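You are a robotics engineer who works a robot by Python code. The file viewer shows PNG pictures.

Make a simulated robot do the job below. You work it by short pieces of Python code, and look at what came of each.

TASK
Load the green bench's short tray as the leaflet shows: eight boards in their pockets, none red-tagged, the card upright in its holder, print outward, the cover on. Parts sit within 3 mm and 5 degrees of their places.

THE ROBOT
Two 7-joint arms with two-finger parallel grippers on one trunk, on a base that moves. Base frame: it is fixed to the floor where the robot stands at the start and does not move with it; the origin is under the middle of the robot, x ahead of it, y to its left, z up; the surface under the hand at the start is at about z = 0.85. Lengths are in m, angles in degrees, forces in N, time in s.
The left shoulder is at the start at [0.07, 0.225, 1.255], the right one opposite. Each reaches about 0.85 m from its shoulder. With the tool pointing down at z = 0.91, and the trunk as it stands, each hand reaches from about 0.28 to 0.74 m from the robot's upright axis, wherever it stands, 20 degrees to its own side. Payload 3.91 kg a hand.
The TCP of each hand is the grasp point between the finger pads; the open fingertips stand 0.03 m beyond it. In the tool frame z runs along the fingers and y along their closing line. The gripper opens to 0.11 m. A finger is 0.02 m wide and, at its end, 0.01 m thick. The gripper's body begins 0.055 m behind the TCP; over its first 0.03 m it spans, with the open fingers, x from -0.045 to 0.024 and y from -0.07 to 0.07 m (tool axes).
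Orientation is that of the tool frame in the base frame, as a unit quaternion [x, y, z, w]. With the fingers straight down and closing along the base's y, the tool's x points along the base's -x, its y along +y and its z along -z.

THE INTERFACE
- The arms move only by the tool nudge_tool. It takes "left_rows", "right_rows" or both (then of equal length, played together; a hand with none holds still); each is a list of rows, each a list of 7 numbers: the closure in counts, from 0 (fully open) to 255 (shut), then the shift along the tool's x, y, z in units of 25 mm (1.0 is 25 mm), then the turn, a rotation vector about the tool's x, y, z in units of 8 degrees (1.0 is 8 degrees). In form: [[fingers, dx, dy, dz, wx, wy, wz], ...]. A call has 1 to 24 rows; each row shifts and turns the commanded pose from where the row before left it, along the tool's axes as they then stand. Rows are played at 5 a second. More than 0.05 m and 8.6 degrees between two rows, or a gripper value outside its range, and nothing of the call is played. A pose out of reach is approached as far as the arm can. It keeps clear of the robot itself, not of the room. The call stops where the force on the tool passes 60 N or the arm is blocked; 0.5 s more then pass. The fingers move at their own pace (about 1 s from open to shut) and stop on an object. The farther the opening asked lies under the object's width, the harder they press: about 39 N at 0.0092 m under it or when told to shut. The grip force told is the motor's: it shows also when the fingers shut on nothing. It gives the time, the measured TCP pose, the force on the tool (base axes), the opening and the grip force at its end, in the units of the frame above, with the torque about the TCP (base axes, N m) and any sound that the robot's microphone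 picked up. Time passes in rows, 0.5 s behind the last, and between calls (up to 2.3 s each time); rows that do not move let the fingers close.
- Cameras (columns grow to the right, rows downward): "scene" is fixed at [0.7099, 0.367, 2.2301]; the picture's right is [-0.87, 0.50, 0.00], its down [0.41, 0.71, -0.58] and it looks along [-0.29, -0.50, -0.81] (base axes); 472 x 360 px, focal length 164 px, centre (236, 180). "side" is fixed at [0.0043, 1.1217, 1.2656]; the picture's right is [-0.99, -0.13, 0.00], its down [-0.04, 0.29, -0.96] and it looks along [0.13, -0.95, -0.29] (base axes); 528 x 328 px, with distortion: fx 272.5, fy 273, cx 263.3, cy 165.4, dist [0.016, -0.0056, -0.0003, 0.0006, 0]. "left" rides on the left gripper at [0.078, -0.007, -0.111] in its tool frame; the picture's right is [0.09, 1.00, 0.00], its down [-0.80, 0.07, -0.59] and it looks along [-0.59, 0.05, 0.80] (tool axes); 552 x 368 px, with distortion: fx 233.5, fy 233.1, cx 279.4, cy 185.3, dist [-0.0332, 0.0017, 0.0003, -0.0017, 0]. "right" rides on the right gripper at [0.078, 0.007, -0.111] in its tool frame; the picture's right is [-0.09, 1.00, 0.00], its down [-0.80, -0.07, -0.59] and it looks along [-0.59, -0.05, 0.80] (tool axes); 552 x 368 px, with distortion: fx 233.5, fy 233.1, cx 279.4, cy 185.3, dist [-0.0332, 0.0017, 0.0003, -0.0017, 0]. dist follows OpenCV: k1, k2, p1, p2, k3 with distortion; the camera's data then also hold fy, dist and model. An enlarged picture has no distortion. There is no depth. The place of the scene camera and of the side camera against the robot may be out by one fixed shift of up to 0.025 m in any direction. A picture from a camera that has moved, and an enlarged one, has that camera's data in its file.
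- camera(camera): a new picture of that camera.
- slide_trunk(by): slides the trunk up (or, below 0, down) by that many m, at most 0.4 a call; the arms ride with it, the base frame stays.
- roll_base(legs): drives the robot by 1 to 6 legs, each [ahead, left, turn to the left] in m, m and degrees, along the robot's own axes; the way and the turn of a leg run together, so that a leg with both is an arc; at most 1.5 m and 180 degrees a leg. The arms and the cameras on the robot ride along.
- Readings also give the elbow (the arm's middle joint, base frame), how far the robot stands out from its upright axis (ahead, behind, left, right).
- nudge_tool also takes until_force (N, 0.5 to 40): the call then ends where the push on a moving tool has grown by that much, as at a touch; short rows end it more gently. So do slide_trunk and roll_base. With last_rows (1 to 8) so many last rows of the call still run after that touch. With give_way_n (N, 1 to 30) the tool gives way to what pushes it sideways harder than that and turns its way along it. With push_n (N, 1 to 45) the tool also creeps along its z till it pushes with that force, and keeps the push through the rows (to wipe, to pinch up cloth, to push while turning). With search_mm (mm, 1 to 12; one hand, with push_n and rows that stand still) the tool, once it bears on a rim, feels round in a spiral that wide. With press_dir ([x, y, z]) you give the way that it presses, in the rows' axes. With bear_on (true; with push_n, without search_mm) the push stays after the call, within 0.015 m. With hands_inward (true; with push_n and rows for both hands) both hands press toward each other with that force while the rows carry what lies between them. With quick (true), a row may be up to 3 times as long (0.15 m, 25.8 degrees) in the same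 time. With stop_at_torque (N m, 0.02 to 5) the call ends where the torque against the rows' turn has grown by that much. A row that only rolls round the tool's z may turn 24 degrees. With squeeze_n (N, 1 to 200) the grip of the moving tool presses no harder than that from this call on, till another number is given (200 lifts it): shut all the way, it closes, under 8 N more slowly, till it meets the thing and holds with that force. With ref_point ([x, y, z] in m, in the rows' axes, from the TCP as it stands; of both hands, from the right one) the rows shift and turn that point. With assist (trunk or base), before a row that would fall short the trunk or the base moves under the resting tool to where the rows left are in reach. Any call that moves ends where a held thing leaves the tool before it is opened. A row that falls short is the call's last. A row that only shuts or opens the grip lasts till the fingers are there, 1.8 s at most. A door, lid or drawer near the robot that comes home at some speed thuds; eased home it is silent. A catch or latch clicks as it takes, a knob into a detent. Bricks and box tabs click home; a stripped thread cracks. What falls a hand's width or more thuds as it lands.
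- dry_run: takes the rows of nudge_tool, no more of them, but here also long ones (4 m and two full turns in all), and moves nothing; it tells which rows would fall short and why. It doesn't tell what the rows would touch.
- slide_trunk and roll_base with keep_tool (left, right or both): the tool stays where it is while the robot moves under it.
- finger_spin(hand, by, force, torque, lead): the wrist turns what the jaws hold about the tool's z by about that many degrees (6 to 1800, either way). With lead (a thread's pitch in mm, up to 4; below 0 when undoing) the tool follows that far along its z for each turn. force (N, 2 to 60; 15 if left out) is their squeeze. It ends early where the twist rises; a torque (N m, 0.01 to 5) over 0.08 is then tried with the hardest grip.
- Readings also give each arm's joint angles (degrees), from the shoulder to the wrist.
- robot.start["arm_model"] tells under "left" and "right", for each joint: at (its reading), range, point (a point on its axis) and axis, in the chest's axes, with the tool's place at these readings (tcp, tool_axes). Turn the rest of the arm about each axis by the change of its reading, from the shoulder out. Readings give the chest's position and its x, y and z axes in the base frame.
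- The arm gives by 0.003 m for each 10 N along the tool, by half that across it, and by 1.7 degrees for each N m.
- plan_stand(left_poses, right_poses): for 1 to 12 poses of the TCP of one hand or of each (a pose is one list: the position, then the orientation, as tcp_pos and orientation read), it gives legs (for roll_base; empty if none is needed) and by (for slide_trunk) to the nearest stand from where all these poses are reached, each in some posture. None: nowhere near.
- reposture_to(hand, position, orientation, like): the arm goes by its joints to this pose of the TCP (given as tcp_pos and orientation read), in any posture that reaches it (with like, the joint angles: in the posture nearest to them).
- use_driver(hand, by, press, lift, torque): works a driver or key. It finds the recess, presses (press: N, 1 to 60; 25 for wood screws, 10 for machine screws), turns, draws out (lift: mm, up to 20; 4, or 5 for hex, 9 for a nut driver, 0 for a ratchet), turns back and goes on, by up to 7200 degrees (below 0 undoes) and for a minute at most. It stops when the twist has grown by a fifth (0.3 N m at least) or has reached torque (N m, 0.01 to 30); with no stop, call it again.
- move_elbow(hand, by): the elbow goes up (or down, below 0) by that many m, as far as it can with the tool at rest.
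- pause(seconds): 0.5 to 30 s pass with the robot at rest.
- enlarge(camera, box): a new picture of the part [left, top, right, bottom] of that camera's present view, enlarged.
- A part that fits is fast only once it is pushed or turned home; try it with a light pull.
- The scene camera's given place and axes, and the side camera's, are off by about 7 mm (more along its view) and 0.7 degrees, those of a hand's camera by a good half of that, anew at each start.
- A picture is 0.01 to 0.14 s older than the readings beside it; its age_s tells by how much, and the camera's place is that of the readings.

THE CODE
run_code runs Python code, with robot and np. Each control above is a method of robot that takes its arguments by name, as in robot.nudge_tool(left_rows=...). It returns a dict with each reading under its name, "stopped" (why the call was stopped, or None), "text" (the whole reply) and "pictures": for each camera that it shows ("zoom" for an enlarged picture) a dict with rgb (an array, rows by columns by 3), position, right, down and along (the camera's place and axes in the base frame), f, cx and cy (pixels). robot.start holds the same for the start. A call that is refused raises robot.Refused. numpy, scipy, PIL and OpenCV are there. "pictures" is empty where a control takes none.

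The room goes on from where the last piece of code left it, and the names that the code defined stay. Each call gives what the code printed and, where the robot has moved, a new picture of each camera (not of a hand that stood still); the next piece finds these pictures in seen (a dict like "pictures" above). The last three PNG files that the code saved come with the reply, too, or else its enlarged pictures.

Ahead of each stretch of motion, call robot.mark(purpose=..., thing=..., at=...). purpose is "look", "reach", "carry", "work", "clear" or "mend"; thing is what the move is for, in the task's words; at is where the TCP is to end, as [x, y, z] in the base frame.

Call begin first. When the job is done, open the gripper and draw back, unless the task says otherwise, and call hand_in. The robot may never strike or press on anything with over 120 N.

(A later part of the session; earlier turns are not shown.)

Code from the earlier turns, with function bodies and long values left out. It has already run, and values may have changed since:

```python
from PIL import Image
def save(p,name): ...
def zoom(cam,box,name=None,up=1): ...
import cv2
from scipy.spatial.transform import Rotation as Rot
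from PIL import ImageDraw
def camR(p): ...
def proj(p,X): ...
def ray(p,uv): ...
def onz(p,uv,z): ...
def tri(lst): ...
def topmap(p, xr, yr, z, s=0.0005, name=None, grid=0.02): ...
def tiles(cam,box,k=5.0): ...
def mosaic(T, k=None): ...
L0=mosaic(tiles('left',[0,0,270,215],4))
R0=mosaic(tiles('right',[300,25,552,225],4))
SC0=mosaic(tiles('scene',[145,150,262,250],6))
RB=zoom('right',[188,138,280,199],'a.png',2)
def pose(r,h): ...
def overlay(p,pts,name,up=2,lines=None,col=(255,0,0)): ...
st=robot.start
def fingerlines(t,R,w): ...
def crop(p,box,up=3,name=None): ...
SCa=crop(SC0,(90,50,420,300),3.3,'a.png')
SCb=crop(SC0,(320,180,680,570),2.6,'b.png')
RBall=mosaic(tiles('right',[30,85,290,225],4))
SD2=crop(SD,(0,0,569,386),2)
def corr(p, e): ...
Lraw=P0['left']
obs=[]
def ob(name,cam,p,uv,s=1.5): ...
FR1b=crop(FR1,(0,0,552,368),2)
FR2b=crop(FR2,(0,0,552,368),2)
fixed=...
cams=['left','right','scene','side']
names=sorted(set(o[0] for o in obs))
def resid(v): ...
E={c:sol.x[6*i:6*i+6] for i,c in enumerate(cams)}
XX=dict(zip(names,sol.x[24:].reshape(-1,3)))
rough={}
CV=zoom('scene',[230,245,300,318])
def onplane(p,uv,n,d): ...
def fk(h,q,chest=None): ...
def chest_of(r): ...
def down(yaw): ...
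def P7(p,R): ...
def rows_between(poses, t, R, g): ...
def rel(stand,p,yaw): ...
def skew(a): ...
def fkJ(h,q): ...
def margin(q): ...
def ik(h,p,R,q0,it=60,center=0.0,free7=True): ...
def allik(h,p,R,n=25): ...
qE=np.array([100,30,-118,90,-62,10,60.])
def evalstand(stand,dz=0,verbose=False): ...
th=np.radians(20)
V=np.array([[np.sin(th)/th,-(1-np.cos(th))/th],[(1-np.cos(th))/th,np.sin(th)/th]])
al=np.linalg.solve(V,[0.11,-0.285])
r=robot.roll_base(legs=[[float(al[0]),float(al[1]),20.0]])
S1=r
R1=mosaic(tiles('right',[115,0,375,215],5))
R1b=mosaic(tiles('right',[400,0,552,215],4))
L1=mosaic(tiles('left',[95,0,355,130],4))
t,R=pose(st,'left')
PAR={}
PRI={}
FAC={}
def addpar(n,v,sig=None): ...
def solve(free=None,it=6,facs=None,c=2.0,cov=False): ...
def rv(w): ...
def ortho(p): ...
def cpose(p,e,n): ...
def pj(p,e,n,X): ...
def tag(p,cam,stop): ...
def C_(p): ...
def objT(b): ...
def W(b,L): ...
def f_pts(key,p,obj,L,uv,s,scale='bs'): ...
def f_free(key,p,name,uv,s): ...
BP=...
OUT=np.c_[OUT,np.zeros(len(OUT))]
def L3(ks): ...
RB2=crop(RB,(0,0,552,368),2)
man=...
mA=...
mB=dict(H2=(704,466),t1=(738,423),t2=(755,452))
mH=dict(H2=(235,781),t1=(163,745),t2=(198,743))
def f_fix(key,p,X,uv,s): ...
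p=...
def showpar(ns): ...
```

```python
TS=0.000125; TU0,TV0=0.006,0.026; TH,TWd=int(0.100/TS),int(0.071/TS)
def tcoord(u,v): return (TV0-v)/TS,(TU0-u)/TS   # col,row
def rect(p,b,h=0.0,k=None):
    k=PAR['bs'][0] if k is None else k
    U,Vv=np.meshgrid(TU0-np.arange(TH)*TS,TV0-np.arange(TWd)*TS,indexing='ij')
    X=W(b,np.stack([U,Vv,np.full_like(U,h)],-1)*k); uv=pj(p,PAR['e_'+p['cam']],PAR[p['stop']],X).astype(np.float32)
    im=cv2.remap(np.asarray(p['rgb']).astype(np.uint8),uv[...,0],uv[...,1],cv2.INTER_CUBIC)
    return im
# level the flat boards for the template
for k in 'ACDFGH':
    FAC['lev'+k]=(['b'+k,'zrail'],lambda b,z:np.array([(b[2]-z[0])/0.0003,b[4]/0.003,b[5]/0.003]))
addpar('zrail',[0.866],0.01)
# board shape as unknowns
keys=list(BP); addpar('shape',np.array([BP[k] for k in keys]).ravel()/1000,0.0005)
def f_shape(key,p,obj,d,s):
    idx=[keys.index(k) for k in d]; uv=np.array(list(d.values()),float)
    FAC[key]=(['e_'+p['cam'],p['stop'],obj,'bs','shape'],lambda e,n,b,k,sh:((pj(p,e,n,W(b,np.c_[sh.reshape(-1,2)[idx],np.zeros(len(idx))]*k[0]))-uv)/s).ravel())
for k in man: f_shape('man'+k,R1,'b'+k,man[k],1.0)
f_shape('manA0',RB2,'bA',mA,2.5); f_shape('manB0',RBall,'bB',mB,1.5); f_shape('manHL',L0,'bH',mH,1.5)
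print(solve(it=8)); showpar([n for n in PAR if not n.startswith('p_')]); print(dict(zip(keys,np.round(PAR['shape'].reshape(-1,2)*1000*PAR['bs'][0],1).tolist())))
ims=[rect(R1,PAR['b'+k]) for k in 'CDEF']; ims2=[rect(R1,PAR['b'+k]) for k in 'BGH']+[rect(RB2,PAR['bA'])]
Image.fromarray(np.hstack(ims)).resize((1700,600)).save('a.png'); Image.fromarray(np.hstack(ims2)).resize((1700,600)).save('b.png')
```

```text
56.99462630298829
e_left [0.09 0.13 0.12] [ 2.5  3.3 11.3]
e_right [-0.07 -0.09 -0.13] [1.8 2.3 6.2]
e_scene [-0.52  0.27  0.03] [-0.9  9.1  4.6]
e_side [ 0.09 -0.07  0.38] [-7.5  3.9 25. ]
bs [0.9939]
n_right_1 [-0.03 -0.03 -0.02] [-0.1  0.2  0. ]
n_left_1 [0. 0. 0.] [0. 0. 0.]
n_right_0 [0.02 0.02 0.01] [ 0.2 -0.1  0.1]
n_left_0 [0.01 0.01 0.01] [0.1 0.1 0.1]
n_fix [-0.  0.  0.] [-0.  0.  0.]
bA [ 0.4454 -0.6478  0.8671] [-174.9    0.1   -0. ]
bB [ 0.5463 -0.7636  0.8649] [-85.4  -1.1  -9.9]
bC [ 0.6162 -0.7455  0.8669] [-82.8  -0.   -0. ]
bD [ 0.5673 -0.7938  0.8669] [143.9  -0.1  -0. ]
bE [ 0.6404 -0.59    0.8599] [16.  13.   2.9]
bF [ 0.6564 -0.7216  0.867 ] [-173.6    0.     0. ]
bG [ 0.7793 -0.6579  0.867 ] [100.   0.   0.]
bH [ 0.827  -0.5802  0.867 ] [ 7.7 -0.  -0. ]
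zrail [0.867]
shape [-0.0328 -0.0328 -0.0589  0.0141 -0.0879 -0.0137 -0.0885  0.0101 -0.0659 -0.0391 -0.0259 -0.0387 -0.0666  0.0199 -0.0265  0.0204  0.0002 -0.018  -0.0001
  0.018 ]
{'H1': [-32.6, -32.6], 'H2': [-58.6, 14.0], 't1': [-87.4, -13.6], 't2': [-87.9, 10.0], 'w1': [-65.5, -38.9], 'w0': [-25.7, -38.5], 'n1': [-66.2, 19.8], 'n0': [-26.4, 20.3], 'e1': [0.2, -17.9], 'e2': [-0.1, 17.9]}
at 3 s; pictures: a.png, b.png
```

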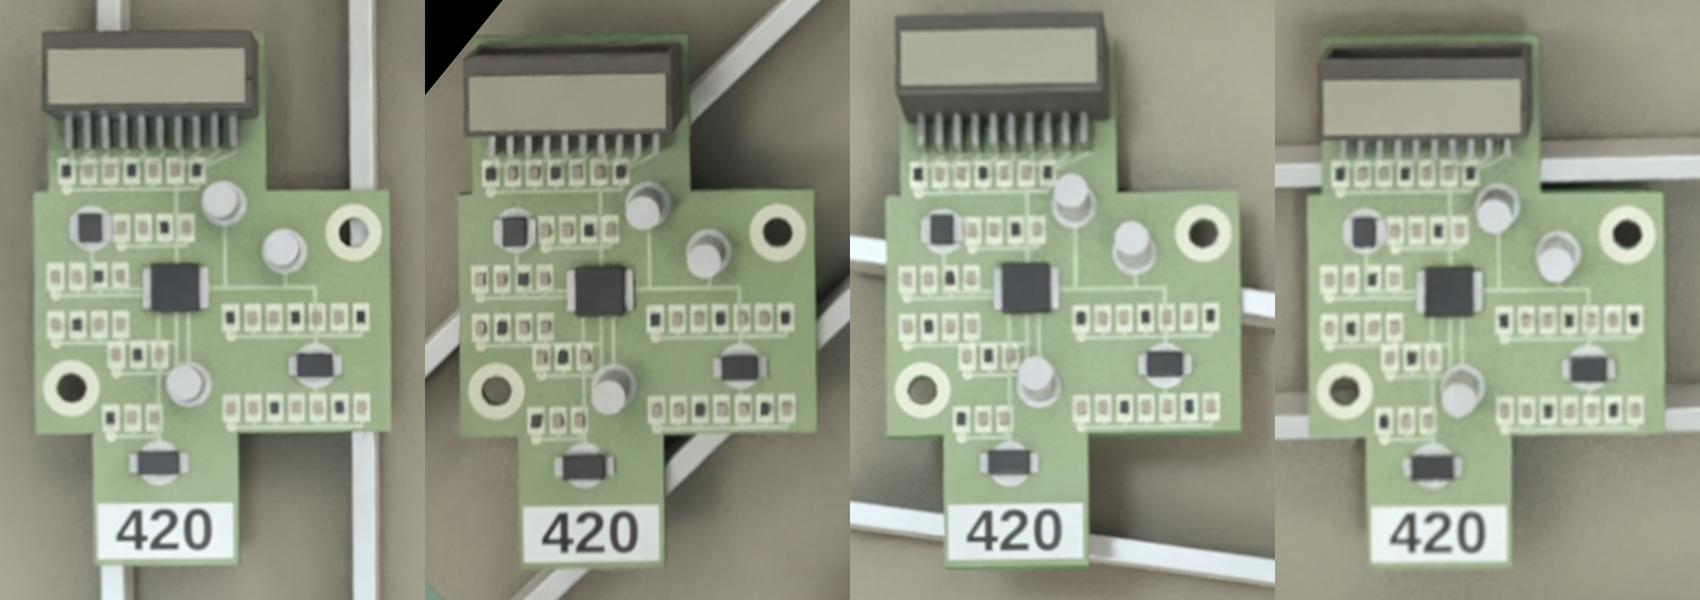

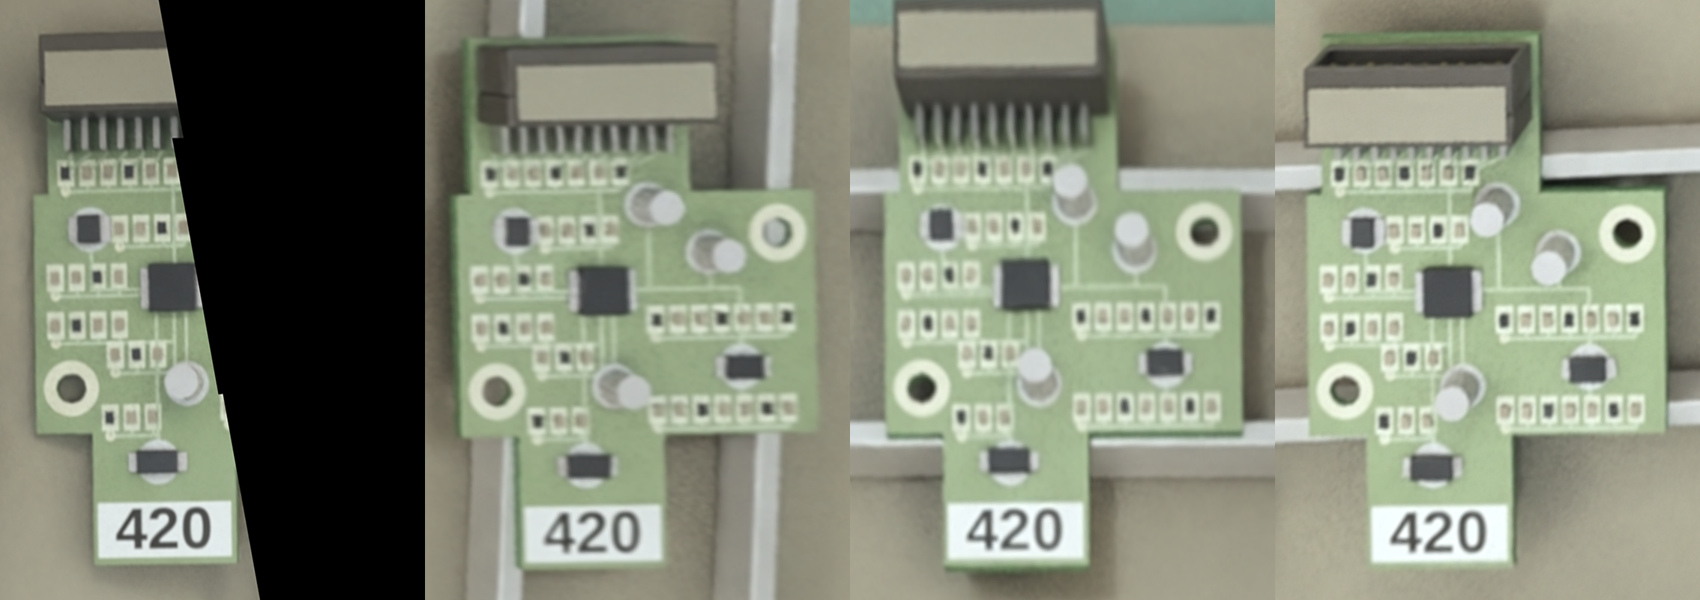

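```python
pp=[((353,233),0,(5.5,5.5),'ring'),((72,388),0,(5.5,5.5),'ring'),((130,531),0.1,(5,5),''),((200,531),0.1,(5,5),''),
((175,287),1.5,(5,6),''),((90,228),1.2,(3.5,3.5),''),((314,365),1.2,(3.5,5),''),((158,462),1.2,(3.5,5.5),''),
((88,171),0.6,(2.8,5.5),''),((160,171),0.6,(2.8,5.5),''),((155,228),0.6,(2.8,6),''),((88,277),0.6,(3,6.5),''),((88,324),0.6,(3,6.5),''),((133,355),0.6,(3,5),''),((130,418),0.6,(3,5),''),
((258,318),0.6,(3,6),''),((335,318),0.6,(3,6),''),((262,407),0.6,(3,6),''),((335,407),0.6,(3,6),''),
((54,76),8.5,(5.3,1.8),'con'),((239,76),8.5,(5.3,1.8),'con'),((222,202),6,(2.9,2.9),'cap'),((283,250),6,(2.9,2.9),'cap'),((186,384),6,(2.9,2.9),'cap')]
k0=PAR['bs'][0]; feat=[]
for (c,r_),h,sz,kind in pp:
    Xw=W(PAR['bC'],np.array([6-r_/6,26-c*71/425,0])/1000*k0); uv=pj(R1,PAR['e_right'],PAR[R1['stop']],Xw)
    Xh=onz(C_(R1),uv,PAR['bC'][2]+h/1000); t,Rm=objT(PAR['bC']); feat.append(Rm.T@(Xh-t)/k0)
feat=np.array(feat); sg=np.array([[0.001,0.001,0.00002 if p_[3]=='ring' else 0.002] for p_ in pp])
addpar('feat',feat.ravel(),sg.ravel())
PS=0.00015
def gray(p):
    if '_g' not in p: p['_g']=np.asarray(p['rgb']).astype(np.float32)@np.array([0.4,0.2,0.4],np.float32)
    return p['_g']
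def sample(p,b,c,nu,nv):
    U,Vv=np.meshgrid(c[0]-np.arange(-nu,nu+1)*PS,c[1]-np.arange(-nv,nv+1)*PS,indexing='ij')
    X=W(b,np.stack([U,Vv,np.full_like(U,c[2])],-1)*PAR['bs'][0]); uv=pj(p,PAR['e_'+p['cam']],PAR[p['stop']],X).astype(np.float32)
    return cv2.remap(gray(p),uv[...,0],uv[...,1],cv2.INTER_CUBIC)
def make_templates(p,b):
    global TPL; TPL=[]
    for c,(_,h,sz,kind) in zip(PAR['feat'].reshape(-1,3),pp):
        nu,nv=int(sz[0]/1000/PS),int(sz[1]/1000/PS); T=sample(p,b,c,nu,nv); m=np.ones_like(T)
        yy,xx=np.mgrid[-nu:nu+1,-nv:nv+1]*PS*1000; rr=np.hypot(xx,yy)
        if kind=='ring': m=((rr>3.2)&(rr<5.5)).astype(np.float32)
        TPL.append((T,m,nu,nv))
def match(p,b,srch=0.002,thr=0.8,skip=()):
    out={}; n=int(srch/PS)
    for i,(c,(T,m,nu,nv)) in enumerate(zip(PAR['feat'].reshape(-1,3),TPL)):
        if pp[i][3] in skip: continue
        I=sample(p,b,c,nu+n,nv+n)
        if (I[n:-n,n:-n]<1).mean()>0.01: continue
        S=cv2.matchTemplate(I,T,cv2.TM_CCOEFF_NORMED,mask=m); S=np.nan_to_num(S,nan=-1,posinf=-1,neginf=-1)
        a,b_=np.unravel_index(S.argmax(),S.shape)
        if S[a,b_]<thr or a in(0,2*n) or b_ in (0,2*n): continue
        da=0.5*(S[a-1,b_]-S[a+1,b_])/(S[a-1,b_]-2*S[a,b_]+S[a+1,b_]); db=0.5*(S[a,b_-1]-S[a,b_+1])/(S[a,b_-1]-2*S[a,b_]+S[a,b_+1])
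        L=c+np.array([-(a+da-n)*PS,-(b_+db-n)*PS,0])
        out[i]=pj(p,PAR['e_'+p['cam']],PAR[p['stop']],W(b,L*PAR['bs'][0]))
    return out
def f_feat(key,p,obj,M,s=None):
    if len(M)<3: FAC.pop(key,None); return
    idx=list(M); uv=np.array([M[i] for i in idx])
    if s is None:
        dist=np.linalg.norm(PAR[obj][:3]-p['position']); s=max(0.4,0.00012*p['f']/dist)
    ss=np.array([s*(2 if pp[i][3] in('con','cap') else 1) for i in idx])[:,None]
    FAC[key]=(['e_'+p['cam'],p['stop'],obj,'bs','feat'],lambda e,n,b,k,F:((pj(p,e,n,W(b,F.reshape(-1,3)[idx]*k[0]))-uv)/ss).ravel())
bviews=[('R1',R1,k) for k in 'ABCDEFGH']+[('RB2',RB2,'A'),('RBall',RBall,'B'),('RBall',RBall,'C'),('RBall',RBall,'E'),('L0',L0,'H'),('L0',L0,'E'),('L0',L0,'G')]
for it in range(3):
    make_templates(R1,PAR['bC'])
    cnt=[]
    for nm,p,k in bviews:
        M=match(p,PAR['b'+k],0.0015 if it else 0.002); f_feat('ft'+nm+k,p,'b'+k,M); cnt.append(len(M))
    print(cnt,solve(it=4))
showpar([n for n in PAR if not n.startswith('p_') and n not in('feat','shape')]); print(np.round(PAR['feat'].reshape(-1,3)*1000*PAR['bs'][0],1).tolist())
def rms(pref=''):
    return {k:round(float(np.sqrt(np.mean(f[1](*[PAR[n] for n in f[0]])**2))),2) for k,f in FAC.items() if k.startswith(pref)}
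print(rms('ft'),rms('lev'),rms('fing'))
```

```text
[2, 12, 24, 21, 24, 24, 22, 24, 23, 6, 5, 5, 10, 1, 4] 93.68732713888508
[2, 12, 24, 22, 24, 24, 22, 24, 23, 6, 5, 5, 10, 2, 6] 93.53588454886817
[2, 12, 24, 23, 24, 24, 22, 24, 23, 6, 5, 5, 10, 2, 6] 93.64464322416923
e_left [0.16 0.21 0.15] [ 2.6  3.8 10.7]
e_right [ 0.08  0.02 -0.06] [1.6 2.7 6.3]
e_scene [-0.55  0.3   0.02] [-1.3  9.   5. ]
e_side [ 0.02 -0.05  0.41] [-7.8  2.7 24.5]
bs [0.9933]
n_right_1 [-0.03  0.01 -0.01] [ 0.   0.3 -0.1]
n_left_1 [0. 0. 0.] [0. 0. 0.]
n_right_0 [ 0.03 -0.01  0.01] [ 0.  -0.2  0.1]
n_left_0 [0.01 0.02 0.01] [0.1 0.2 0.1]
n_fix [-0.  0.  0.] [-0.  0.  0.]
bA [ 0.4446 -0.6473  0.8672] [-174.8   -0.    -0. ]
bB [ 0.5462 -0.763   0.863 ] [-85.1  -0.3 -12.8]
bC [ 0.6154 -0.7447  0.8672] [-82.9  -0.    0. ]
bD [ 0.5666 -0.7931  0.867 ] [144.2  -0.   -0. ]
bE [ 0.6396 -0.5894  0.8589] [15.8 13.6  1.9]
bF [ 0.6559 -0.7208  0.8672] [-173.7   -0.     0. ]
bG [ 0.7778 -0.6572  0.8672] [100.4  -0.   -0. ]
bH [ 0.8262 -0.5797  0.8671] [ 7.4 -0.1 -0. ]
zrail [0.8671]
[[-32.6, -32.6, 0.0], [-58.4, 13.8, 0.0], [-82.1, 4.2, 0.1], [-82.1, -7.4, 0.1], [-41.7, -3.4, 0.6], [-32.0, 10.7, 0.6], [-54.5, -26.3, 0.7], [-70.6, -0.6, 0.7], [-22.5, 11.2, 0.2], [-22.5, -0.7, 0.2], [-31.9, 0.1, 0.2], [-40.1, 11.2, 0.2], [-47.9, 11.2, 0.2], [-52.9, 3.7, 0.2], [-63.4, 4.1, 0.2], [-46.7, -17.0, 0.2], [-46.6, -29.7, 0.2], [-61.4, -17.7, 0.2], [-61.4, -29.8, 0.2], [-8.5, 14.8, 9.2], [-8.4, -14.8, 9.2], [-28.6, -11.6, 4.7], [-36.3, -21.6, 4.6], [-57.9, -6.2, 4.8]]
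{'ftR1B': 0.21, 'ftR1C': 0.21, 'ftR1D': 0.26, 'ftR1E': 0.21, 'ftR1F': 0.14, 'ftR1G': 0.23, 'ftR1H': 0.13, 'ftRB2A': 0.19, 'ftRBallB': 0.42, 'ftRBallC': 0.19, 'ftRBallE': 0.27, 'ftL0H': 0.3, 'ftL0G': 0.61} {'levA': 0.16, 'levC': 0.08, 'levD': 0.23, 'levF': 0.16, 'levG': 0.21, 'levH': 0.37} {'fing0': 0.21, 'fing1': 0.4, 'fing2': 0.06, 'fing3': 0.28, 'fing4': 0.1, 'fing5': 0.49}
at 3 s; pictures: none, as the robot has not moved
```

```python
# pocket shape: u levels: notch, step r, step l, shoulder, tab end ; v levels
addpar('pk',np.array([10,-25.5,-26.5,-69.5,-91, 19.5,8.8,-9,-40.3,-15,13,22, 111.5,72.0, 11.0])/1000,0.002)
def pkpoly(s):
    un,ur,ul,us,ue,vn,va,vb,vw,vt1,vt2,vl=s[:12]
    return np.array([(0,vn),(0,va),(un,va),(un,vb),(0,vb),(0,-vn),(ur,-vn),(ur,vw),(us,vw),(us,vt1),(ue,vt1),(ue,vt2),(us,vt2),(us,vl),(ul,vl),(ul,vn),(0,vn)])
def pkorg(s,i,j): return np.array([i*s[12],j*s[13],0])  # i=0 near,1 far; j=0 right..3 left
addpar('tray',[0.4715,-0.3695,0.886,np.radians(6.2),0,0],[0.02,0.02,0.02,0.1,0.001,0.001])
def pkedges(s,E_):
    poly=pkpoly(s); E_=np.asarray(E_); i,j,e,lev=E_.T
    o=np.c_[i*s[12],j*s[13]]; z=-lev*s[14]
    return np.c_[o+poly[e],z],np.c_[o+poly[e+1],z]
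def subpix_edge(g,c,nrm,tan,n,pol,wid=2):
    s=np.arange(-n,n+0.01,0.5); tt=np.arange(-wid,wid+1)
    P=c+s[:,None,None]*nrm+tt[None,:,None]*tan
    if P[...,0].min()<1 or P[...,1].min()<1 or P[...,0].max()>g.shape[1]-2 or P[...,1].max()>g.shape[0]-2: return None
    v=cv2.remap(g,P[...,0].astype(np.float32),P[...,1].astype(np.float32),cv2.INTER_LINEAR).mean(1)
    if v.min()<3: return None
    d=np.convolve(v,np.array([1,2,2,1,0,-1,-2,-2,-1])/6,'same')*pol; d[:5]=0; d[-5:]=0
    k=d.argmax()
    if k<=5 or k>=len(s)-6: return None
    den=d[k-1]-2*d[k]+d[k+1]; x=s[k]+0.25*(d[k-1]-d[k+1])/den if den<0 else s[k]
    return c+x*nrm,d[k],v[max(0,k-6)],v[min(len(v)-1,k+6)]
def f_lines(key,p,names_,fn,uv,s):
    uv=np.array(uv,float)
    def f(e,n,*a):
        A,B=fn(*a); a_=pj(p,e,n,A); b_=pj(p,e,n,B); d=b_-a_; d/=np.linalg.norm(d,axis=1,keepdims=True); q=uv-a_
        return (d[:,0]*q[:,1]-d[:,1]*q[:,0])/s
    FAC[key]=(['e_'+p['cam'],p['stop']]+names_,f)
def tray_edges(key,p,srch=0.002,pockets=None,name=None,sig=0.0004,mask=None):
    s=PAR['pk']; b=PAR['tray']; pc=C_(p); g=gray(p); rgb=np.asarray(p['rgb']).astype(int); E_=[]; UV=[]
    for i,j in (pockets or [(i,j) for i in (0,1) for j in range(4)]):
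        for e in range(16):
            A,B=pkedges(s,[(i,j,e,0)]); A=W(b,A)[0]; B=W(b,B)[0]; ln=np.linalg.norm(B-A)
            if ln<0.006: continue
            d=(B-A)/ln; inw=np.array([d[1],-d[0],0]); mid=(A+B)/2
            vdir=pc['position']-mid; dist=np.linalg.norm(vdir); mm=p['f']/dist
            if (mid-pc['position'])@pc['along']<0.05: continue
            wall=(proj(pc,mid-[0,0,0.007])-proj(pc,mid)); tan=proj(pc,B)-proj(pc,A); tan/=np.linalg.norm(tan); nrm=np.array([-tan[1],tan[0]])
            if nrm@(proj(pc,mid+inw*0.002)-proj(pc,mid))<0: nrm=-nrm
            if vdir@inw<=0 or wall@nrm<4: continue
            for f_ in np.linspace(0.25,0.75,2 if ln<0.015 else 3):
                c=proj(pc,A+(B-A)*f_)
                o=subpix_edge(g,c,nrm,tan,max(4,srch*mm+2.5),-1)
                if o is None or o[1]<12 or o[3]>0.75*o[2]: continue
                col=rgb[int(o[0][1]-3*nrm[1]),int(o[0][0]-3*nrm[0])]
                if col[1]>col[2]-1 : continue
                if mask is not None and not mask(o[0]): continue
                E_.append((i,j,e,0)); UV.append(o[0])
    if name:
        I=Image.fromarray(np.asarray(p['rgb']).astype(np.uint8)); D=ImageDraw.Draw(I)
        for i in (0,1):
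            for j in range(4):
                X=W(b,np.c_[pkpoly(s),np.zeros(17)]+pkorg(s,i,j))
                if ((X-pc['position'])@pc['along']).min()>0.03: D.line([tuple(q) for q in proj(pc,X)],fill=(255,60,60))
        for u,v in UV: D.ellipse([u-2,v-2,u+2,v+2],outline=(0,255,0))
        I.save(name)
    if len(E_)<2: FAC.pop(key,None); return 0
    E_=np.array(E_); mm=p['f']/np.linalg.norm(pc['position']-W(b,pkorg(s,E_[:,0].mean(),E_[:,1].mean())))
    f_lines(key,p,['tray','pk'],lambda b,s:tuple(W(b,q) for q in pkedges(s,E_)),UV,max(0.5,sig*mm*0.5))
    return len(E_)
# start from the triangulated notch corners
for nm,(i,j,e) in {'n1a':(0,1,3),'n1b':(0,1,2),'n2a':(0,2,3),'n2b':(0,2,2),'n3a':(0,3,3),'n3b':(0,3,2),'f3a':(1,3,3),'f3b':(1,3,2),'t0':(0,0,11),'t1':(0,1,11),'t2':(0,2,11)}.items():
    FAC['ini'+nm]=(['tray','pk','p_'+nm],lambda b,s,X,i=i,j=j,e=e:(W(b,pkedges(s,[(i,j,e,0)])[0])[0]-X)/0.0004)
solve(free=['tray','pk']); 
for it in range(2):
    print([tray_edges('te'+n,p,0.003 if it==0 else 0.0015,name=f) for n,p,f in (('L0',L0,None),('R0',R0,'a.png'),('R1b',R1b,'b.png'),('L1',L1,'c.png'))])
    print(solve(it=4))
showpar([n for n in PAR if not n.startswith('p_') and n not in('feat','shape')]); print(rms('te'),rms('fing'))
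```

```text
[120, 121, 26, 18]
111.2371423655132
[119, 121, 30, 18]
111.19923383064861
e_left [0.13 0.3  0.17] [ 2.3  4.1 10. ]
e_right [ 0.1   0.02 -0.08] [1.7 2.7 6.4]
e_scene [-0.55  0.31  0.03] [-1.4  8.8  3.9]
e_side [ 0.08 -0.05  0.39] [-7.6  4.7 24. ]
bs [0.9935]
n_right_1 [-0.04  0.04  0.03] [-0.2  0.3 -0.2]
n_left_1 [-0.04  0.03  0.  ] [-0.1  0.   0.4]
n_right_0 [ 0.05 -0.04 -0.04] [ 0.3 -0.2  0.2]
n_left_0 [ 0.06 -0.    0.01] [ 0.1  0.1 -0.3]
n_fix [-0.  0.  0.] [-0.  0.  0.]
bA [ 0.4445 -0.6474  0.867 ] [-174.8   -0.    -0. ]
bB [ 0.5461 -0.763   0.8629] [-85.2  -0.3 -12.9]
bC [ 0.6154 -0.7447  0.867 ] [-82.9  -0.    0. ]
bD [ 0.5666 -0.7931  0.8668] [144.2  -0.   -0. ]
bE [ 0.6396 -0.5893  0.8587] [15.8 13.6  1.9]
bF [ 0.6558 -0.7208  0.867 ] [-173.7   -0.     0. ]
bG [ 0.7777 -0.6573  0.867 ] [100.4  -0.   -0. ]
bH [ 0.8262 -0.5797  0.8669] [ 7.4 -0.1 -0. ]
zrail [0.867]
pk [ 0.01   -0.0259 -0.0265 -0.0695 -0.0911  0.0198  0.0088 -0.0087 -0.0403 -0.0148  0.0128  0.0223  0.1118  0.072   0.011 ]
tray [ 0.471  -0.3705  0.886 ] [ 6.1 -0.  -0. ]
{'teL0': 0.22, 'teR0': 0.16, 'teR1b': 0.2, 'teL1': 0.18} {'fing0': 0.15, 'fing1': 0.3, 'fing2': 0.07, 'fing3': 0.36, 'fing4': 0.39, 'fing5': 0.61}
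at 3 s; pictures: a.png, b.png, c.png
```

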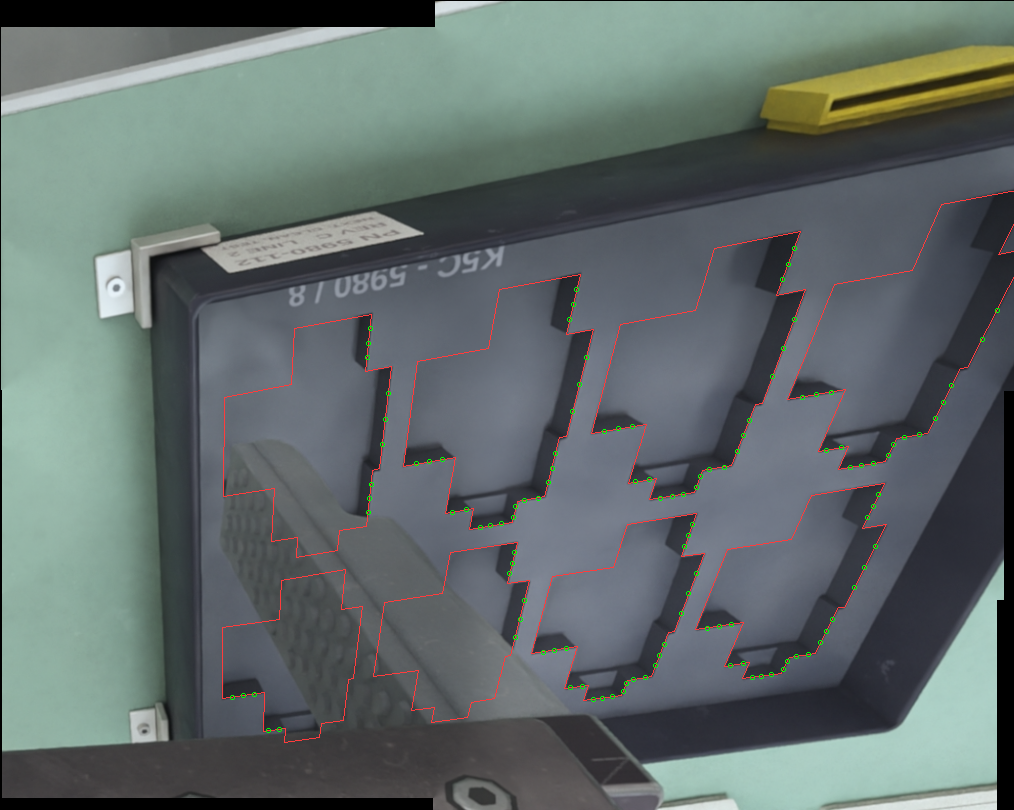

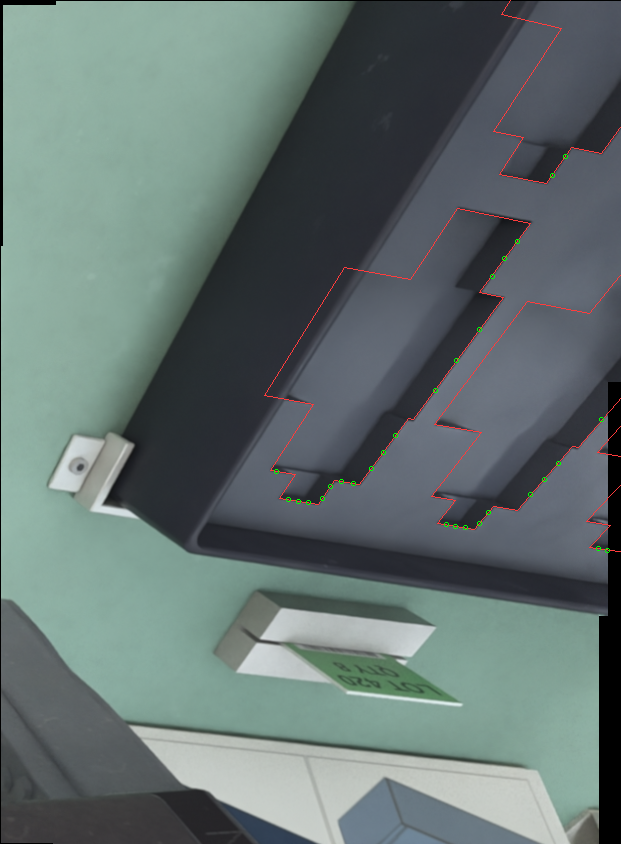

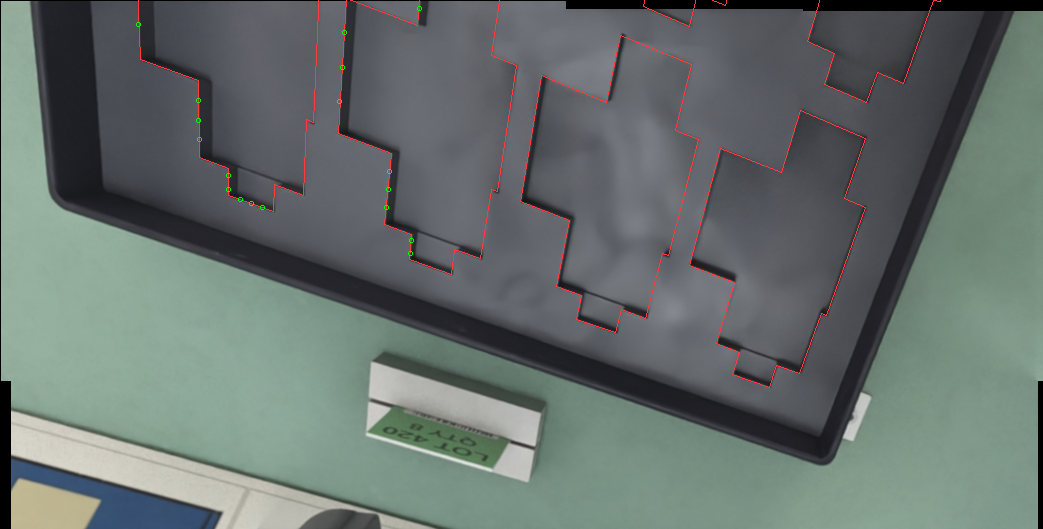

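```python
print(np.linalg.norm(L0['position']-R0['position']),np.linalg.norm(L1['position']-R1['position']))
print(np.degrees(Rot.from_matrix((ortho(L0)@ortho(R0).T)@(ortho(L1)@ortho(R1).T).T).as_rotvec()))
from scipy.interpolate import CubicSpline, PchipInterpolator
def yaw_of(R):
    y=R.apply([0,1,0]); return np.degrees(np.arctan2(-y[0],y[1]))
def bez(P,n=200):
    # uniform clamped B-spline through control polygon
    from scipy.interpolate import BSpline
    P=np.array(P,float); k=min(3,len(P)-1); t=np.r_[np.zeros(k),np.linspace(0,1,len(P)-k+1),np.ones(k)]
    return BSpline(t,P,k)(np.linspace(0,1,n))
def ease(n,a=0.3,b=0.35):
    x=np.linspace(0,1,400); v=np.minimum(1,np.minimum(np.sin(np.clip(x/a,0,1)*np.pi/2) if a else 1,np.sin(np.clip((1-x)/b,0,1)*np.pi/2) if b else 1))+0.03
    s=np.r_[0,np.cumsum((v[1:]+v[:-1])/2)]; s/=s[-1]; return np.interp(np.arange(1,n+1)/n,x,s)
def path(ctrl,R0_,R1_,dyaw=None,n=None,g0=0,g1=None,rot=(0.0,1.0),grip=(0.0,1.0),vmax=0.046,wmax=8.4,a=0.3,b=0.35):
    C=bez(ctrl); L=np.r_[0,np.cumsum(np.linalg.norm(np.diff(C,axis=0),axis=1))]
    d=(yaw_of(R1_)-yaw_of(R0_)+180)%360-180
    if dyaw is not None: d=d+360*round((dyaw-d)/360)
    Rz=lambda a_:Rot.from_euler('z',a_,degrees=True)
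    rest=((Rz(d)*R0_).inv()*R1_).as_rotvec(); g1=g0 if g1 is None else g1
    for N in ([n] if n else range(2,80)):
        s=ease(N,a,b); pos=np.array([np.interp(s*L[-1],L,C[:,i]) for i in range(3)]).T if L[-1]>1e-6 else np.tile(C[0],(N,1))
        tt=np.arange(1,N+1)/N; xr=np.clip((tt-rot[0])/(rot[1]-rot[0]),0,1); f=np.interp(xr,np.linspace(0,1,101),np.r_[0,ease(100,0.2,0.2)])
        Rs=[Rz(d*q)*R0_*Rot.from_rotvec(rest*q) for q in f]
        gs=g0+(g1-g0)*np.clip((tt-grip[0])/(grip[1]-grip[0]),0,1)
        st_=np.linalg.norm(np.diff(np.vstack([C[0],pos]),axis=0),axis=1).max()
        sw=max(np.degrees((a_.inv()*b_).magnitude()) for a_,b_ in zip([R0_]+Rs[:-1],Rs))
        if st_<=vmax and sw<=wmax: break
    return [(p_,R_,round(float(g_),1)) for p_,R_,g_ in zip(pos,Rs,gs)]
def cnt(w): return round(255*(1-w/0.11),1)
DEPTH=0.0048; HC=0.0092; UC=-0.008
def grasp_pose(b,flip=False,dv=0.002,depth=DEPTH,back=0.0):
    t,Rm=objT(b); p=t+Rm@np.array([UC,dv,HC-depth+0.03+back])
    return p,Rot.from_matrix(Rm)*down(-90 if flip else 90)
tR,RR=pose(S1,'right'); tL,RL=pose(S1,'left')
def follow(h,poses,q,r=None):
    cp,cR=chest_of(r or S1); Q=[]
    for P in poses:
        q,e,pts=ik(h,cR.T@(P[0]-cp),Rot.from_matrix(cR.T)*P[1],q,it=20); Q.append(np.r_[q,e*1000])
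    return np.array(Q)
pE,RE=grasp_pose(PAR['bE'],back=0.04); pH,RH=grasp_pose(PAR['bH'],back=0.04); pC,RC=grasp_pose(PAR['bC'],back=0.04)
lt=np.array([0.42,0.17,1.08])
for nm,p,Rg in (('C',pC,RC),('H',pH,RH),('E',pE,RE)):
    PR=path([tR,tR*0.4+p*0.6+[0,0,0.03],p+[0,0,0.05],p],RR,Rg,n=20,g1=cnt(0.024))
    PL=path([tL,(tL+lt)/2+[0,0,0.03],lt],RL,down(150),n=20)
    print(nm,p,robot.dry_run(right_rows=rows_between(PR,tR,RR,0),left_rows=rows_between(PL,tL,RL,0))['text'])
    print(np.round(follow('right',PR,S1['right_joint angles'])[[4,9,14,19]]))
print(np.round(follow('left',PL,S1['left_joint angles'])[[4,9,14,19]]))
```

```text
0.49962452902154436 0.4993232319850539
[-0.0253  0.0837  0.0073]
C [ 0.6163 -0.7365  0.9414] every row is in reach
[[  9. 122. -23. 101. -71.  28.  99.   0.]
 [  9. 117. -31.  98. -66.  24. 100.   0.]
 [  7. 111. -35.  93. -62.  20. 101.   0.]
 [  6. 108. -36.  91. -60.  17. 102.   0.]]
H [ 0.8179 -0.5787  0.9413] every row is in reach
[[ -8. 125.  -9.  96. -68.  32.  86.   0.]
 [-35. 132.   3.  82. -54.  38.  71.   0.]
 [-58. 141.   8.  65. -40.  46.  57.   0.]
 [-66. 145.   6.  58. -29.  48.  49.   9.]]
E [ 0.649  -0.5871  0.9329] every row is in reach
[[  2. 123. -17. 102. -69.  32.  84.   0.]
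 [-16. 123.  -8. 100. -61.  33.  66.   0.]
 [-37. 129.  -0.  95. -51.  36.  48.   0.]
 [-47. 134.   1.  92. -46.  37.  35.   0.]]
[[ 151.    9. -129.  100.  -53.   55. -154.    0.]
 [ 150.   26. -135.  111.  -60.   44. -130.    0.]
 [ 150.   42. -146.  113.  -66.   34. -110.    0.]
 [ 146.   51. -147.  110.  -71.   27.  -93.    0.]]
at 3 s; pictures: scene, side
```

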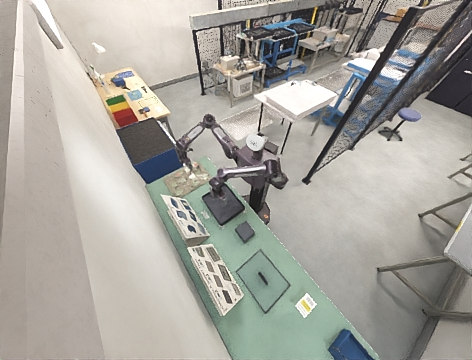

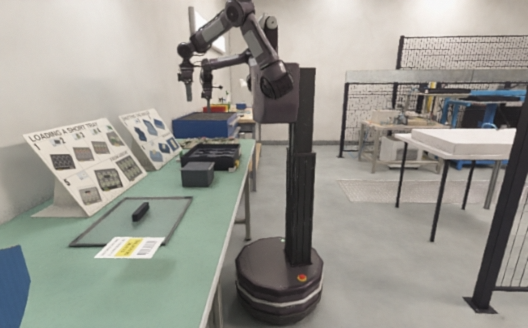

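```python
def pocket_board(i,j,dz=0.0):
    b=PAR['tray']; p=W(b,pkorg(PAR['pk'],i,j)+np.array([-0.0017,0.0003,dz])); return np.r_[p,b[3],0,0]
def dry(seq,h='right',start=None,left=None):
    t,R=start or (tR,RR); rows=rows_between(seq,t,R,0); kw={h+'_rows':rows}
    if left is not None: kw['left_rows']=left+[[0]*7]*(len(rows)-len(left))
    return robot.dry_run(**kw)['text']
left=rows_between([(lt,down(150))],tL,RL,0)
for k in 'CH':
    g=grasp_pose(PAR['b'+k]); up=grasp_pose(PAR['b'+k],back=0.08)
    for j in (0,3):
        pk_=grasp_pose(pocket_board(1,j),back=0.0); pu=grasp_pose(pocket_board(1,j),back=0.07)
        g2=grasp_pose(PAR['bG']); 
        print(k,j,dry([up,g,up,pu,pk_,pu,grasp_pose(PAR['bG'],back=0.08),g2],left=left))
for k in 'ABCDEFGH':
    p,Rg=grasp_pose(PAR['b'+k],flip=k in 'AF',back=0.04); cp,cR=chest_of(S1)
    q,e,pts=ik('right',cR.T@(p-cp),Rot.from_matrix(cR.T)*Rg,qE,it=50,center=20); print(k,np.round(q),cp+cR@pts[3])
```

```text
C 0 every row is in reach
C 3 right hand would fall short: row 4, 5, 6, 7 (row 4: joint 1, 2 at its end (1 is at the shoulder); short by 0.114 m and 17.0 degrees; another posture of the arm reaches the last pose; with assist the robot looks for a place from which the rows are in reach)
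H 0 right hand would fall short: row 2 (row 2: joint 1, 2 at its end (1 is at the shoulder); short by 0.025 m and 0.0 degrees; another posture of the arm reaches the last pose; with assist the robot looks for a place from which the rows are in reach)
H 3 right hand would fall short: row 2, 4, 5, 6, 7 (row 2: joint 1, 2 at its end (1 is at the shoulder); short by 0.025 m and 0.0 degrees; another posture of the arm reaches the last pose; with assist the robot looks for a place from which the rows are in reach)
A [ 44. 125. -76. 133. -55.   1.  26.] [ 0.2396 -0.7488  1.3684]
B [ 43.  97. -61.  84. -84.   7.  93.] [ 0.3479 -0.7545  1.2743]
C [ 63.  98. -76.  87. -77.   4.  93.] [ 0.3377 -0.7581  1.2683]
D [  53.  107.  -75.   87.  -69.   11. -141.] [ 0.3024 -0.7634  1.2995]
E [ 111.   67. -133.   84.  -81.   17.   17.] [ 0.4611 -0.6827  1.2897]
F [ 100.   88. -110.   77.  -80.    3.    3.] [ 0.3825 -0.7409  1.2534]
G [ 100.   58. -125.   49.  -73.   21.  -89.] [ 0.4949 -0.6453  1.2726]
H [  96.   44. -127.   40.  -72.   27.   12.] [ 0.5313 -0.578   1.2685]
at 3 s; pictures: scene, side
```

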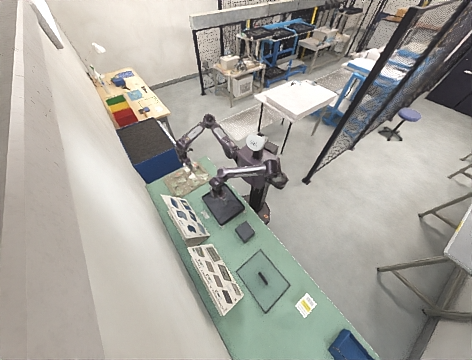

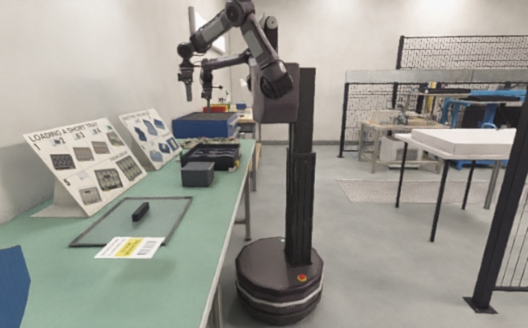

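```python
cp,cR=chest_of(S1); q0=np.array(S1['right_joint angles'])
for k,back in (('H',0.07),('G',0.07),('E',0.07)):
    p,Rg=grasp_pose(PAR['b'+k],back=back)
    q,e,pts=ik('right',cR.T@(p-cp),Rot.from_matrix(cR.T)*Rg,qE,it=50,center=20); print(k,np.round(q),p)
    for s in np.linspace(0,1,9):
        t,Rt,pts=fk('right',q0+(q-q0)*s,(cp,cR)); print('   ',t+0.03*Rt[:,2],np.round(Rt[:,2],2),'wrist',pts[5],'elbow',pts[3])
```

```text
H [ 101.   44. -129.   42.  -74.   29.   11.] [ 0.8179 -0.5787  0.9713]
    [ 0.6109 -0.664   1.0805] [-0.  0. -1.] wrist [ 0.611  -0.6643  1.3005] elbow [ 0.324  -0.7103  1.4208]
    [ 0.6111 -0.6883  1.0329] [ 0.01  0.17 -0.98] wrist [ 0.6096 -0.7263  1.2496] elbow [ 0.3185 -0.7409  1.3678]
    [ 0.6134 -0.6857  0.974 ] [-0.01  0.32 -0.95] wrist [ 0.6153 -0.755   1.1828] elbow [ 0.3292 -0.7549  1.3135]
    [ 0.621  -0.6609  0.9168] [-0.05  0.41 -0.91] wrist [ 0.6319 -0.7516  1.1169] elbow [ 0.3548 -0.7525  1.2659]
    [ 0.6353 -0.625   0.8716] [-0.11  0.45 -0.89] wrist [ 0.6589 -0.7244  1.0665] elbow [ 0.3916 -0.7353  1.2321]
    [ 0.6589 -0.5913  0.8451] [-0.16  0.43 -0.89] wrist [ 0.6941 -0.6852  1.0409] elbow [ 0.4338 -0.7061  1.2165]
    [ 0.6959 -0.5706  0.8423] [-0.18  0.34 -0.92] wrist [ 0.735  -0.6444  1.0459] elbow [ 0.475  -0.6682  1.2214]
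    [ 0.75   -0.5672  0.8708] [-0.13  0.19 -0.97] wrist [ 0.7784 -0.6085  1.085 ] elbow [ 0.5085 -0.6253  1.2458]
    [ 0.8179 -0.5787  0.9413] [ 0. -0. -1.] wrist [ 0.8175 -0.5787  1.1614] elbow [ 0.5288 -0.5808  1.2864]
G [ 106.   59. -128.   50.  -76.   22.  -89.] [ 0.7771 -0.6656  0.9714]
    [ 0.6109 -0.664   1.0805] [-0.  0. -1.] wrist [ 0.611  -0.6643  1.3005] elbow [ 0.324  -0.7103  1.4208]
    [ 0.6102 -0.6955  1.0433] [ 0.02  0.14 -0.99] wrist [ 0.6055 -0.7255  1.2612] elbow [ 0.3131 -0.7388  1.3756]
    [ 0.611  -0.7042  0.994 ] [ 0.02  0.25 -0.97] wrist [ 0.6064 -0.7596  1.2068] elbow [ 0.3169 -0.7546  1.3284]
    [ 0.6172 -0.6933  0.9435] [-0.    0.34 -0.94] wrist [ 0.6177 -0.7671  1.1508] elbow [ 0.3346 -0.7577  1.2858]
    [ 0.6304 -0.6712  0.9016] [-0.04  0.38 -0.93] wrist [ 0.6396 -0.7539  1.1052] elbow [ 0.3635 -0.7494  1.2538]
    [ 0.6517 -0.6492  0.8748] [-0.08  0.36 -0.93] wrist [ 0.6698 -0.7292  1.079 ] elbow [ 0.3991 -0.7315  1.2369]
    [ 0.6829 -0.6374  0.8684] [-0.1   0.29 -0.95] wrist [ 0.7053 -0.7021  1.0775] elbow [ 0.436  -0.7068  1.2372]
    [ 0.7256 -0.6424  0.888 ] [-0.08  0.17 -0.98] wrist [ 0.7427 -0.6797  1.1041] elbow [ 0.4686 -0.6779  1.255 ]
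    [ 0.7771 -0.6655  0.9414] [ 0.  0. -1.] wrist [ 0.7769 -0.6657  1.1614] elbow [ 0.4917 -0.6474  1.2882]
E [ 118.   66. -136.   84.  -83.   19.   16.] [ 0.6561 -0.5861  0.962 ]
    [ 0.6109 -0.664   1.0805] [-0.  0. -1.] wrist [ 0.611  -0.6643  1.3005] elbow [ 0.324  -0.7103  1.4208]
    [ 0.5926 -0.683   1.0404] [-0.02  0.13 -0.99] wrist [ 0.5959 -0.7106  1.2586] elbow [ 0.3078 -0.7388  1.3782]
    [ 0.5801 -0.6742  0.9932] [-0.05  0.24 -0.97] wrist [ 0.5909 -0.7276  1.2064] elbow [ 0.3072 -0.7554  1.3328]
    [ 0.5749 -0.6455  0.95  ] [-0.1   0.33 -0.94] wrist [ 0.5977 -0.7182  1.1564] elbow [ 0.3216 -0.7605  1.2919]
    [ 0.5761 -0.6086  0.9176] [-0.17  0.37 -0.91] wrist [ 0.6137 -0.6901  1.1185] elbow [ 0.3477 -0.7552  1.2617]
    [ 0.5829 -0.576   0.8985] [-0.24  0.35 -0.91] wrist [ 0.6349 -0.6532  1.0979] elbow [ 0.3807 -0.7416  1.247 ]
    [ 0.5965 -0.5579  0.8933] [-0.28  0.27 -0.92] wrist [ 0.6578 -0.6175  1.096 ] elbow [ 0.4147 -0.7226  1.2498]
    [ 0.6186 -0.5609  0.9033] [-0.28  0.14 -0.95] wrist [ 0.6802 -0.5912  1.1123] elbow [ 0.4435 -0.7009  1.2701]
    [ 0.649  -0.5871  0.9329] [-0.23 -0.03 -0.97] wrist [ 0.7005 -0.5799  1.1467] elbow [ 0.4615 -0.6792  1.3051]
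at 3 s; pictures: none, as the robot has not moved
```

```python
p,Rg=grasp_pose(PAR['bG'],back=0.125); p=p+np.array([-0.02,0,0])
q,e,pts=ik('right',cR.T@(p-cp),Rot.from_matrix(cR.T)*Rg,qE,it=50,center=20); print(np.round(q),p,e)
print([round(float((lambda t,Rt,_:(t+0.03*Rt[:,2])[2])(*fk('right',q0+(q-q0)*s,(cp,cR)))),3) for s in np.linspace(0,1,9)])
robot.mark(purpose='reach',thing='first board',at=list(map(float,p)))
try:
    r=robot.reposture_to(hand='right',position=list(map(float,p)),orientation=list(map(float,Rg.as_quat())),like=list(map(float,q))); print(r['text']); S2=r
    CMD={'right':(p.copy(),Rg),'left':pose(S1,'left')}
except robot.Refused as ex: print('refused',ex)
```

```text
[ 119.   63. -134.   59.  -82.   20.  -88.] [ 0.7571 -0.6656  1.0264] 1.7672680055249698e-16
[1.081, 1.048, 1.003, 0.959, 0.925, 0.908, 0.91, 0.938, 0.996]
time: 8.0
left_tcp_pos: [0.5377, -0.167, 1.2086]
left_orientation: [-0.172, 0.985, 0.001, -0.001]
left_wrist_force: [0.0, 0.1, -0.5]
left_moment: [0.02, 0.01, 0.0]
left_width: 0.1099
left_grasp_force: 0.1
left_joint angles: [153.2, -1.8, -127.9, 92.7, -44.9, 61.2, -171.9]
left_elbow: [0.2433, -0.0188, 1.5166]
right_tcp_pos: [0.7564, -0.665, 1.0257]
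right_orientation: [0.996, 0.09, 0.0, -0.002]
right_wrist_force: [-0.3, 0.1, 0.4]
right_moment: [-0.01, -0.03, 0.03]
right_width: 0.1102
right_grasp_force: 0.0
right_joint angles: [121.8, 63.9, -134.9, 60.9, -82.5, 19.5, -87.5]
right_elbow: [0.4621, -0.6712, 1.3185]
trunk travel left (down, up): [-0.75, 0.19]
robot x, y, heading: [0.1083, -0.2829, 19.9]
stands out: [0.581, 0.265, 0.286, 0.652]
chest position: [0.1139, -0.2829, 1.2542]
chest axes: [[0.9409, 0.3387, -0.0037], [-0.3387, 0.9409, 0.0026], [0.0044, -0.0012, 1.0]]
at 8 s; pictures: scene, right, side
```

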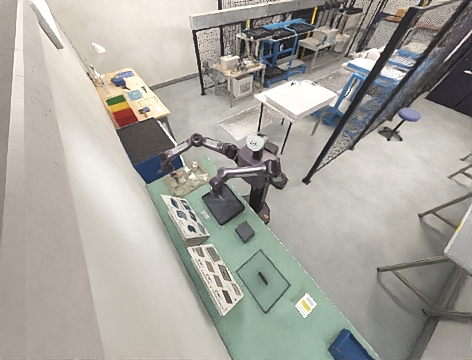

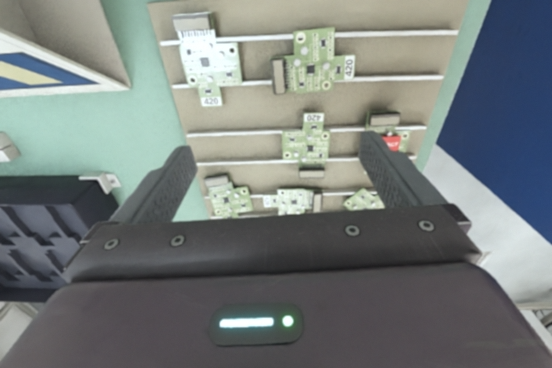

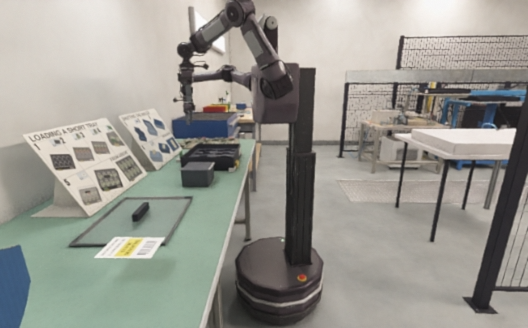

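```python
R2=tag(mosaic(tiles('right',[165,5,390,215],4.5)),'right',2); R2b=tag(mosaic(tiles('right',[0,160,130,300],4)),'right',2)
def addboard(key,p,k,srch=0.004,skip=()):
    b=PAR['b'+k].copy(); M=match(p,b,srch,skip=skip); f_feat(key,p,'b'+k,M); return len(M)
print([addboard('ftR2'+k,R2,k,0.005) for k in 'CDEFGH'])
solve(it=5)
print([addboard('ftR2'+k,R2,k,0.0015) for k in 'CDEFGH'], tray_edges('teR2b',R2b,0.002,name='b.png'))
print(solve(it=5)); showpar([n for n in PAR if not n.startswith('p_') and n not in('feat','shape')]); print(rms('ft'),rms('te'),rms('fing'))
overlay(C_(R2),[],'a.png',1,[W(PAR['b'+k],OUT*PAR['bs'][0]) for k in 'CDEFGH'])
LOG=[]
def mount(r,h,p): 
    t,R=pose(r,h); return R.inv().apply(p['position']-t),R.inv().apply(ortho(p))
print(mount(S2,'right',R2))
t,R=CMD['right']; print(R.inv().apply(R2['position']-t),R.inv().apply(ortho(R2)))
```

```text
[10, 3, 19, 24, 22, 13]
[10, 4, 19, 24, 22, 13] 73
149.25886734714976
e_left [0.14 0.3  0.22] [2.2 4.2 8.9]
e_right [ 0.1   0.02 -0.06] [2.5 2.6 5.1]
e_scene [-0.56  0.35  0.07] [-1.5  8.   5.2]
e_side [ 0.08 -0.02  0.42] [-8.1  3.5 25.1]
bs [0.9921]
n_right_1 [-0.03  0.02  0.05] [-0.1  0.3 -0.1]
n_left_1 [-0.04  0.04  0.01] [0.1 0.  0.4]
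n_right_0 [ 0.05 -0.06 -0.02] [-0.  -0.1  0.5]
n_left_0 [ 0.05 -0.01  0.01] [ 0.   0.1 -0.3]
n_fix [-0.  0.  0.] [-0.  0.  0.]
bA [ 0.4435 -0.6466  0.8684] [-174.8   -0.    -0. ]
bB [ 0.5448 -0.7622  0.8642] [-85.2  -0.4 -13. ]
bC [ 0.614  -0.7439  0.8683] [-83.   -0.1   0. ]
bD [ 0.5652 -0.7922  0.8683] [144.2  -0.   -0. ]
bE [ 0.6383 -0.5887  0.8599] [15.8 13.6  1.9]
bF [ 0.6545 -0.7201  0.8683] [-173.7   -0.     0. ]
bG [ 0.7761 -0.6567  0.8684] [100.4  -0.   -0.1]
bH [ 0.8246 -0.5793  0.8683] [ 7.4 -0.  -0. ]
zrail [0.8684]
pk [ 0.01   -0.0259 -0.0265 -0.0695 -0.0914  0.0197  0.0088 -0.0087 -0.0402 -0.0147  0.0127  0.0222  0.1116  0.0718  0.011 ]
tray [ 0.4701 -0.3702  0.8874] [ 6.1 -0.  -0. ]
n_right_2 [-0.01  0.04 -0.04] [ 0.2 -0.  -0.4]
{'ftR1B': 0.23, 'ftR1C': 0.23, 'ftR1D': 0.24, 'ftR1E': 0.23, 'ftR1F': 0.15, 'ftR1G': 0.24, 'ftR1H': 0.15, 'ftRB2A': 0.21, 'ftRBallB': 0.46, 'ftRBallC': 0.22, 'ftRBallE': 0.29, 'ftL0H': 0.31, 'ftL0G': 0.59, 'ftR2C': 0.22, 'ftR2D': 0.36, 'ftR2E': 0.35, 'ftR2F': 0.36, 'ftR2G': 0.28, 'ftR2H': 0.23} {'teL0': 0.21, 'teR0': 0.16, 'teR1b': 0.22, 'teL1': 0.16, 'teR2b': 0.85} {'fing0': 0.11, 'fing1': 0.33, 'fing2': 0.79, 'fing3': 0.92, 'fing4': 0.77, 'fing5': 0.88}
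(array([ 0.0774,  0.0068, -0.1112]), array([[-0.089 ,  0.996 , -0.0004],
       [-0.8008, -0.0718, -0.5947],
       [-0.5923, -0.0526,  0.804 ]]))
[ 0.0768  0.0067 -0.1104] [[-0.0908  0.9959  0.0031]
 [-0.8003 -0.0711 -0.5953]
 [-0.5926 -0.0565  0.8035]]
at 8 s; pictures: b.png, a.png
```

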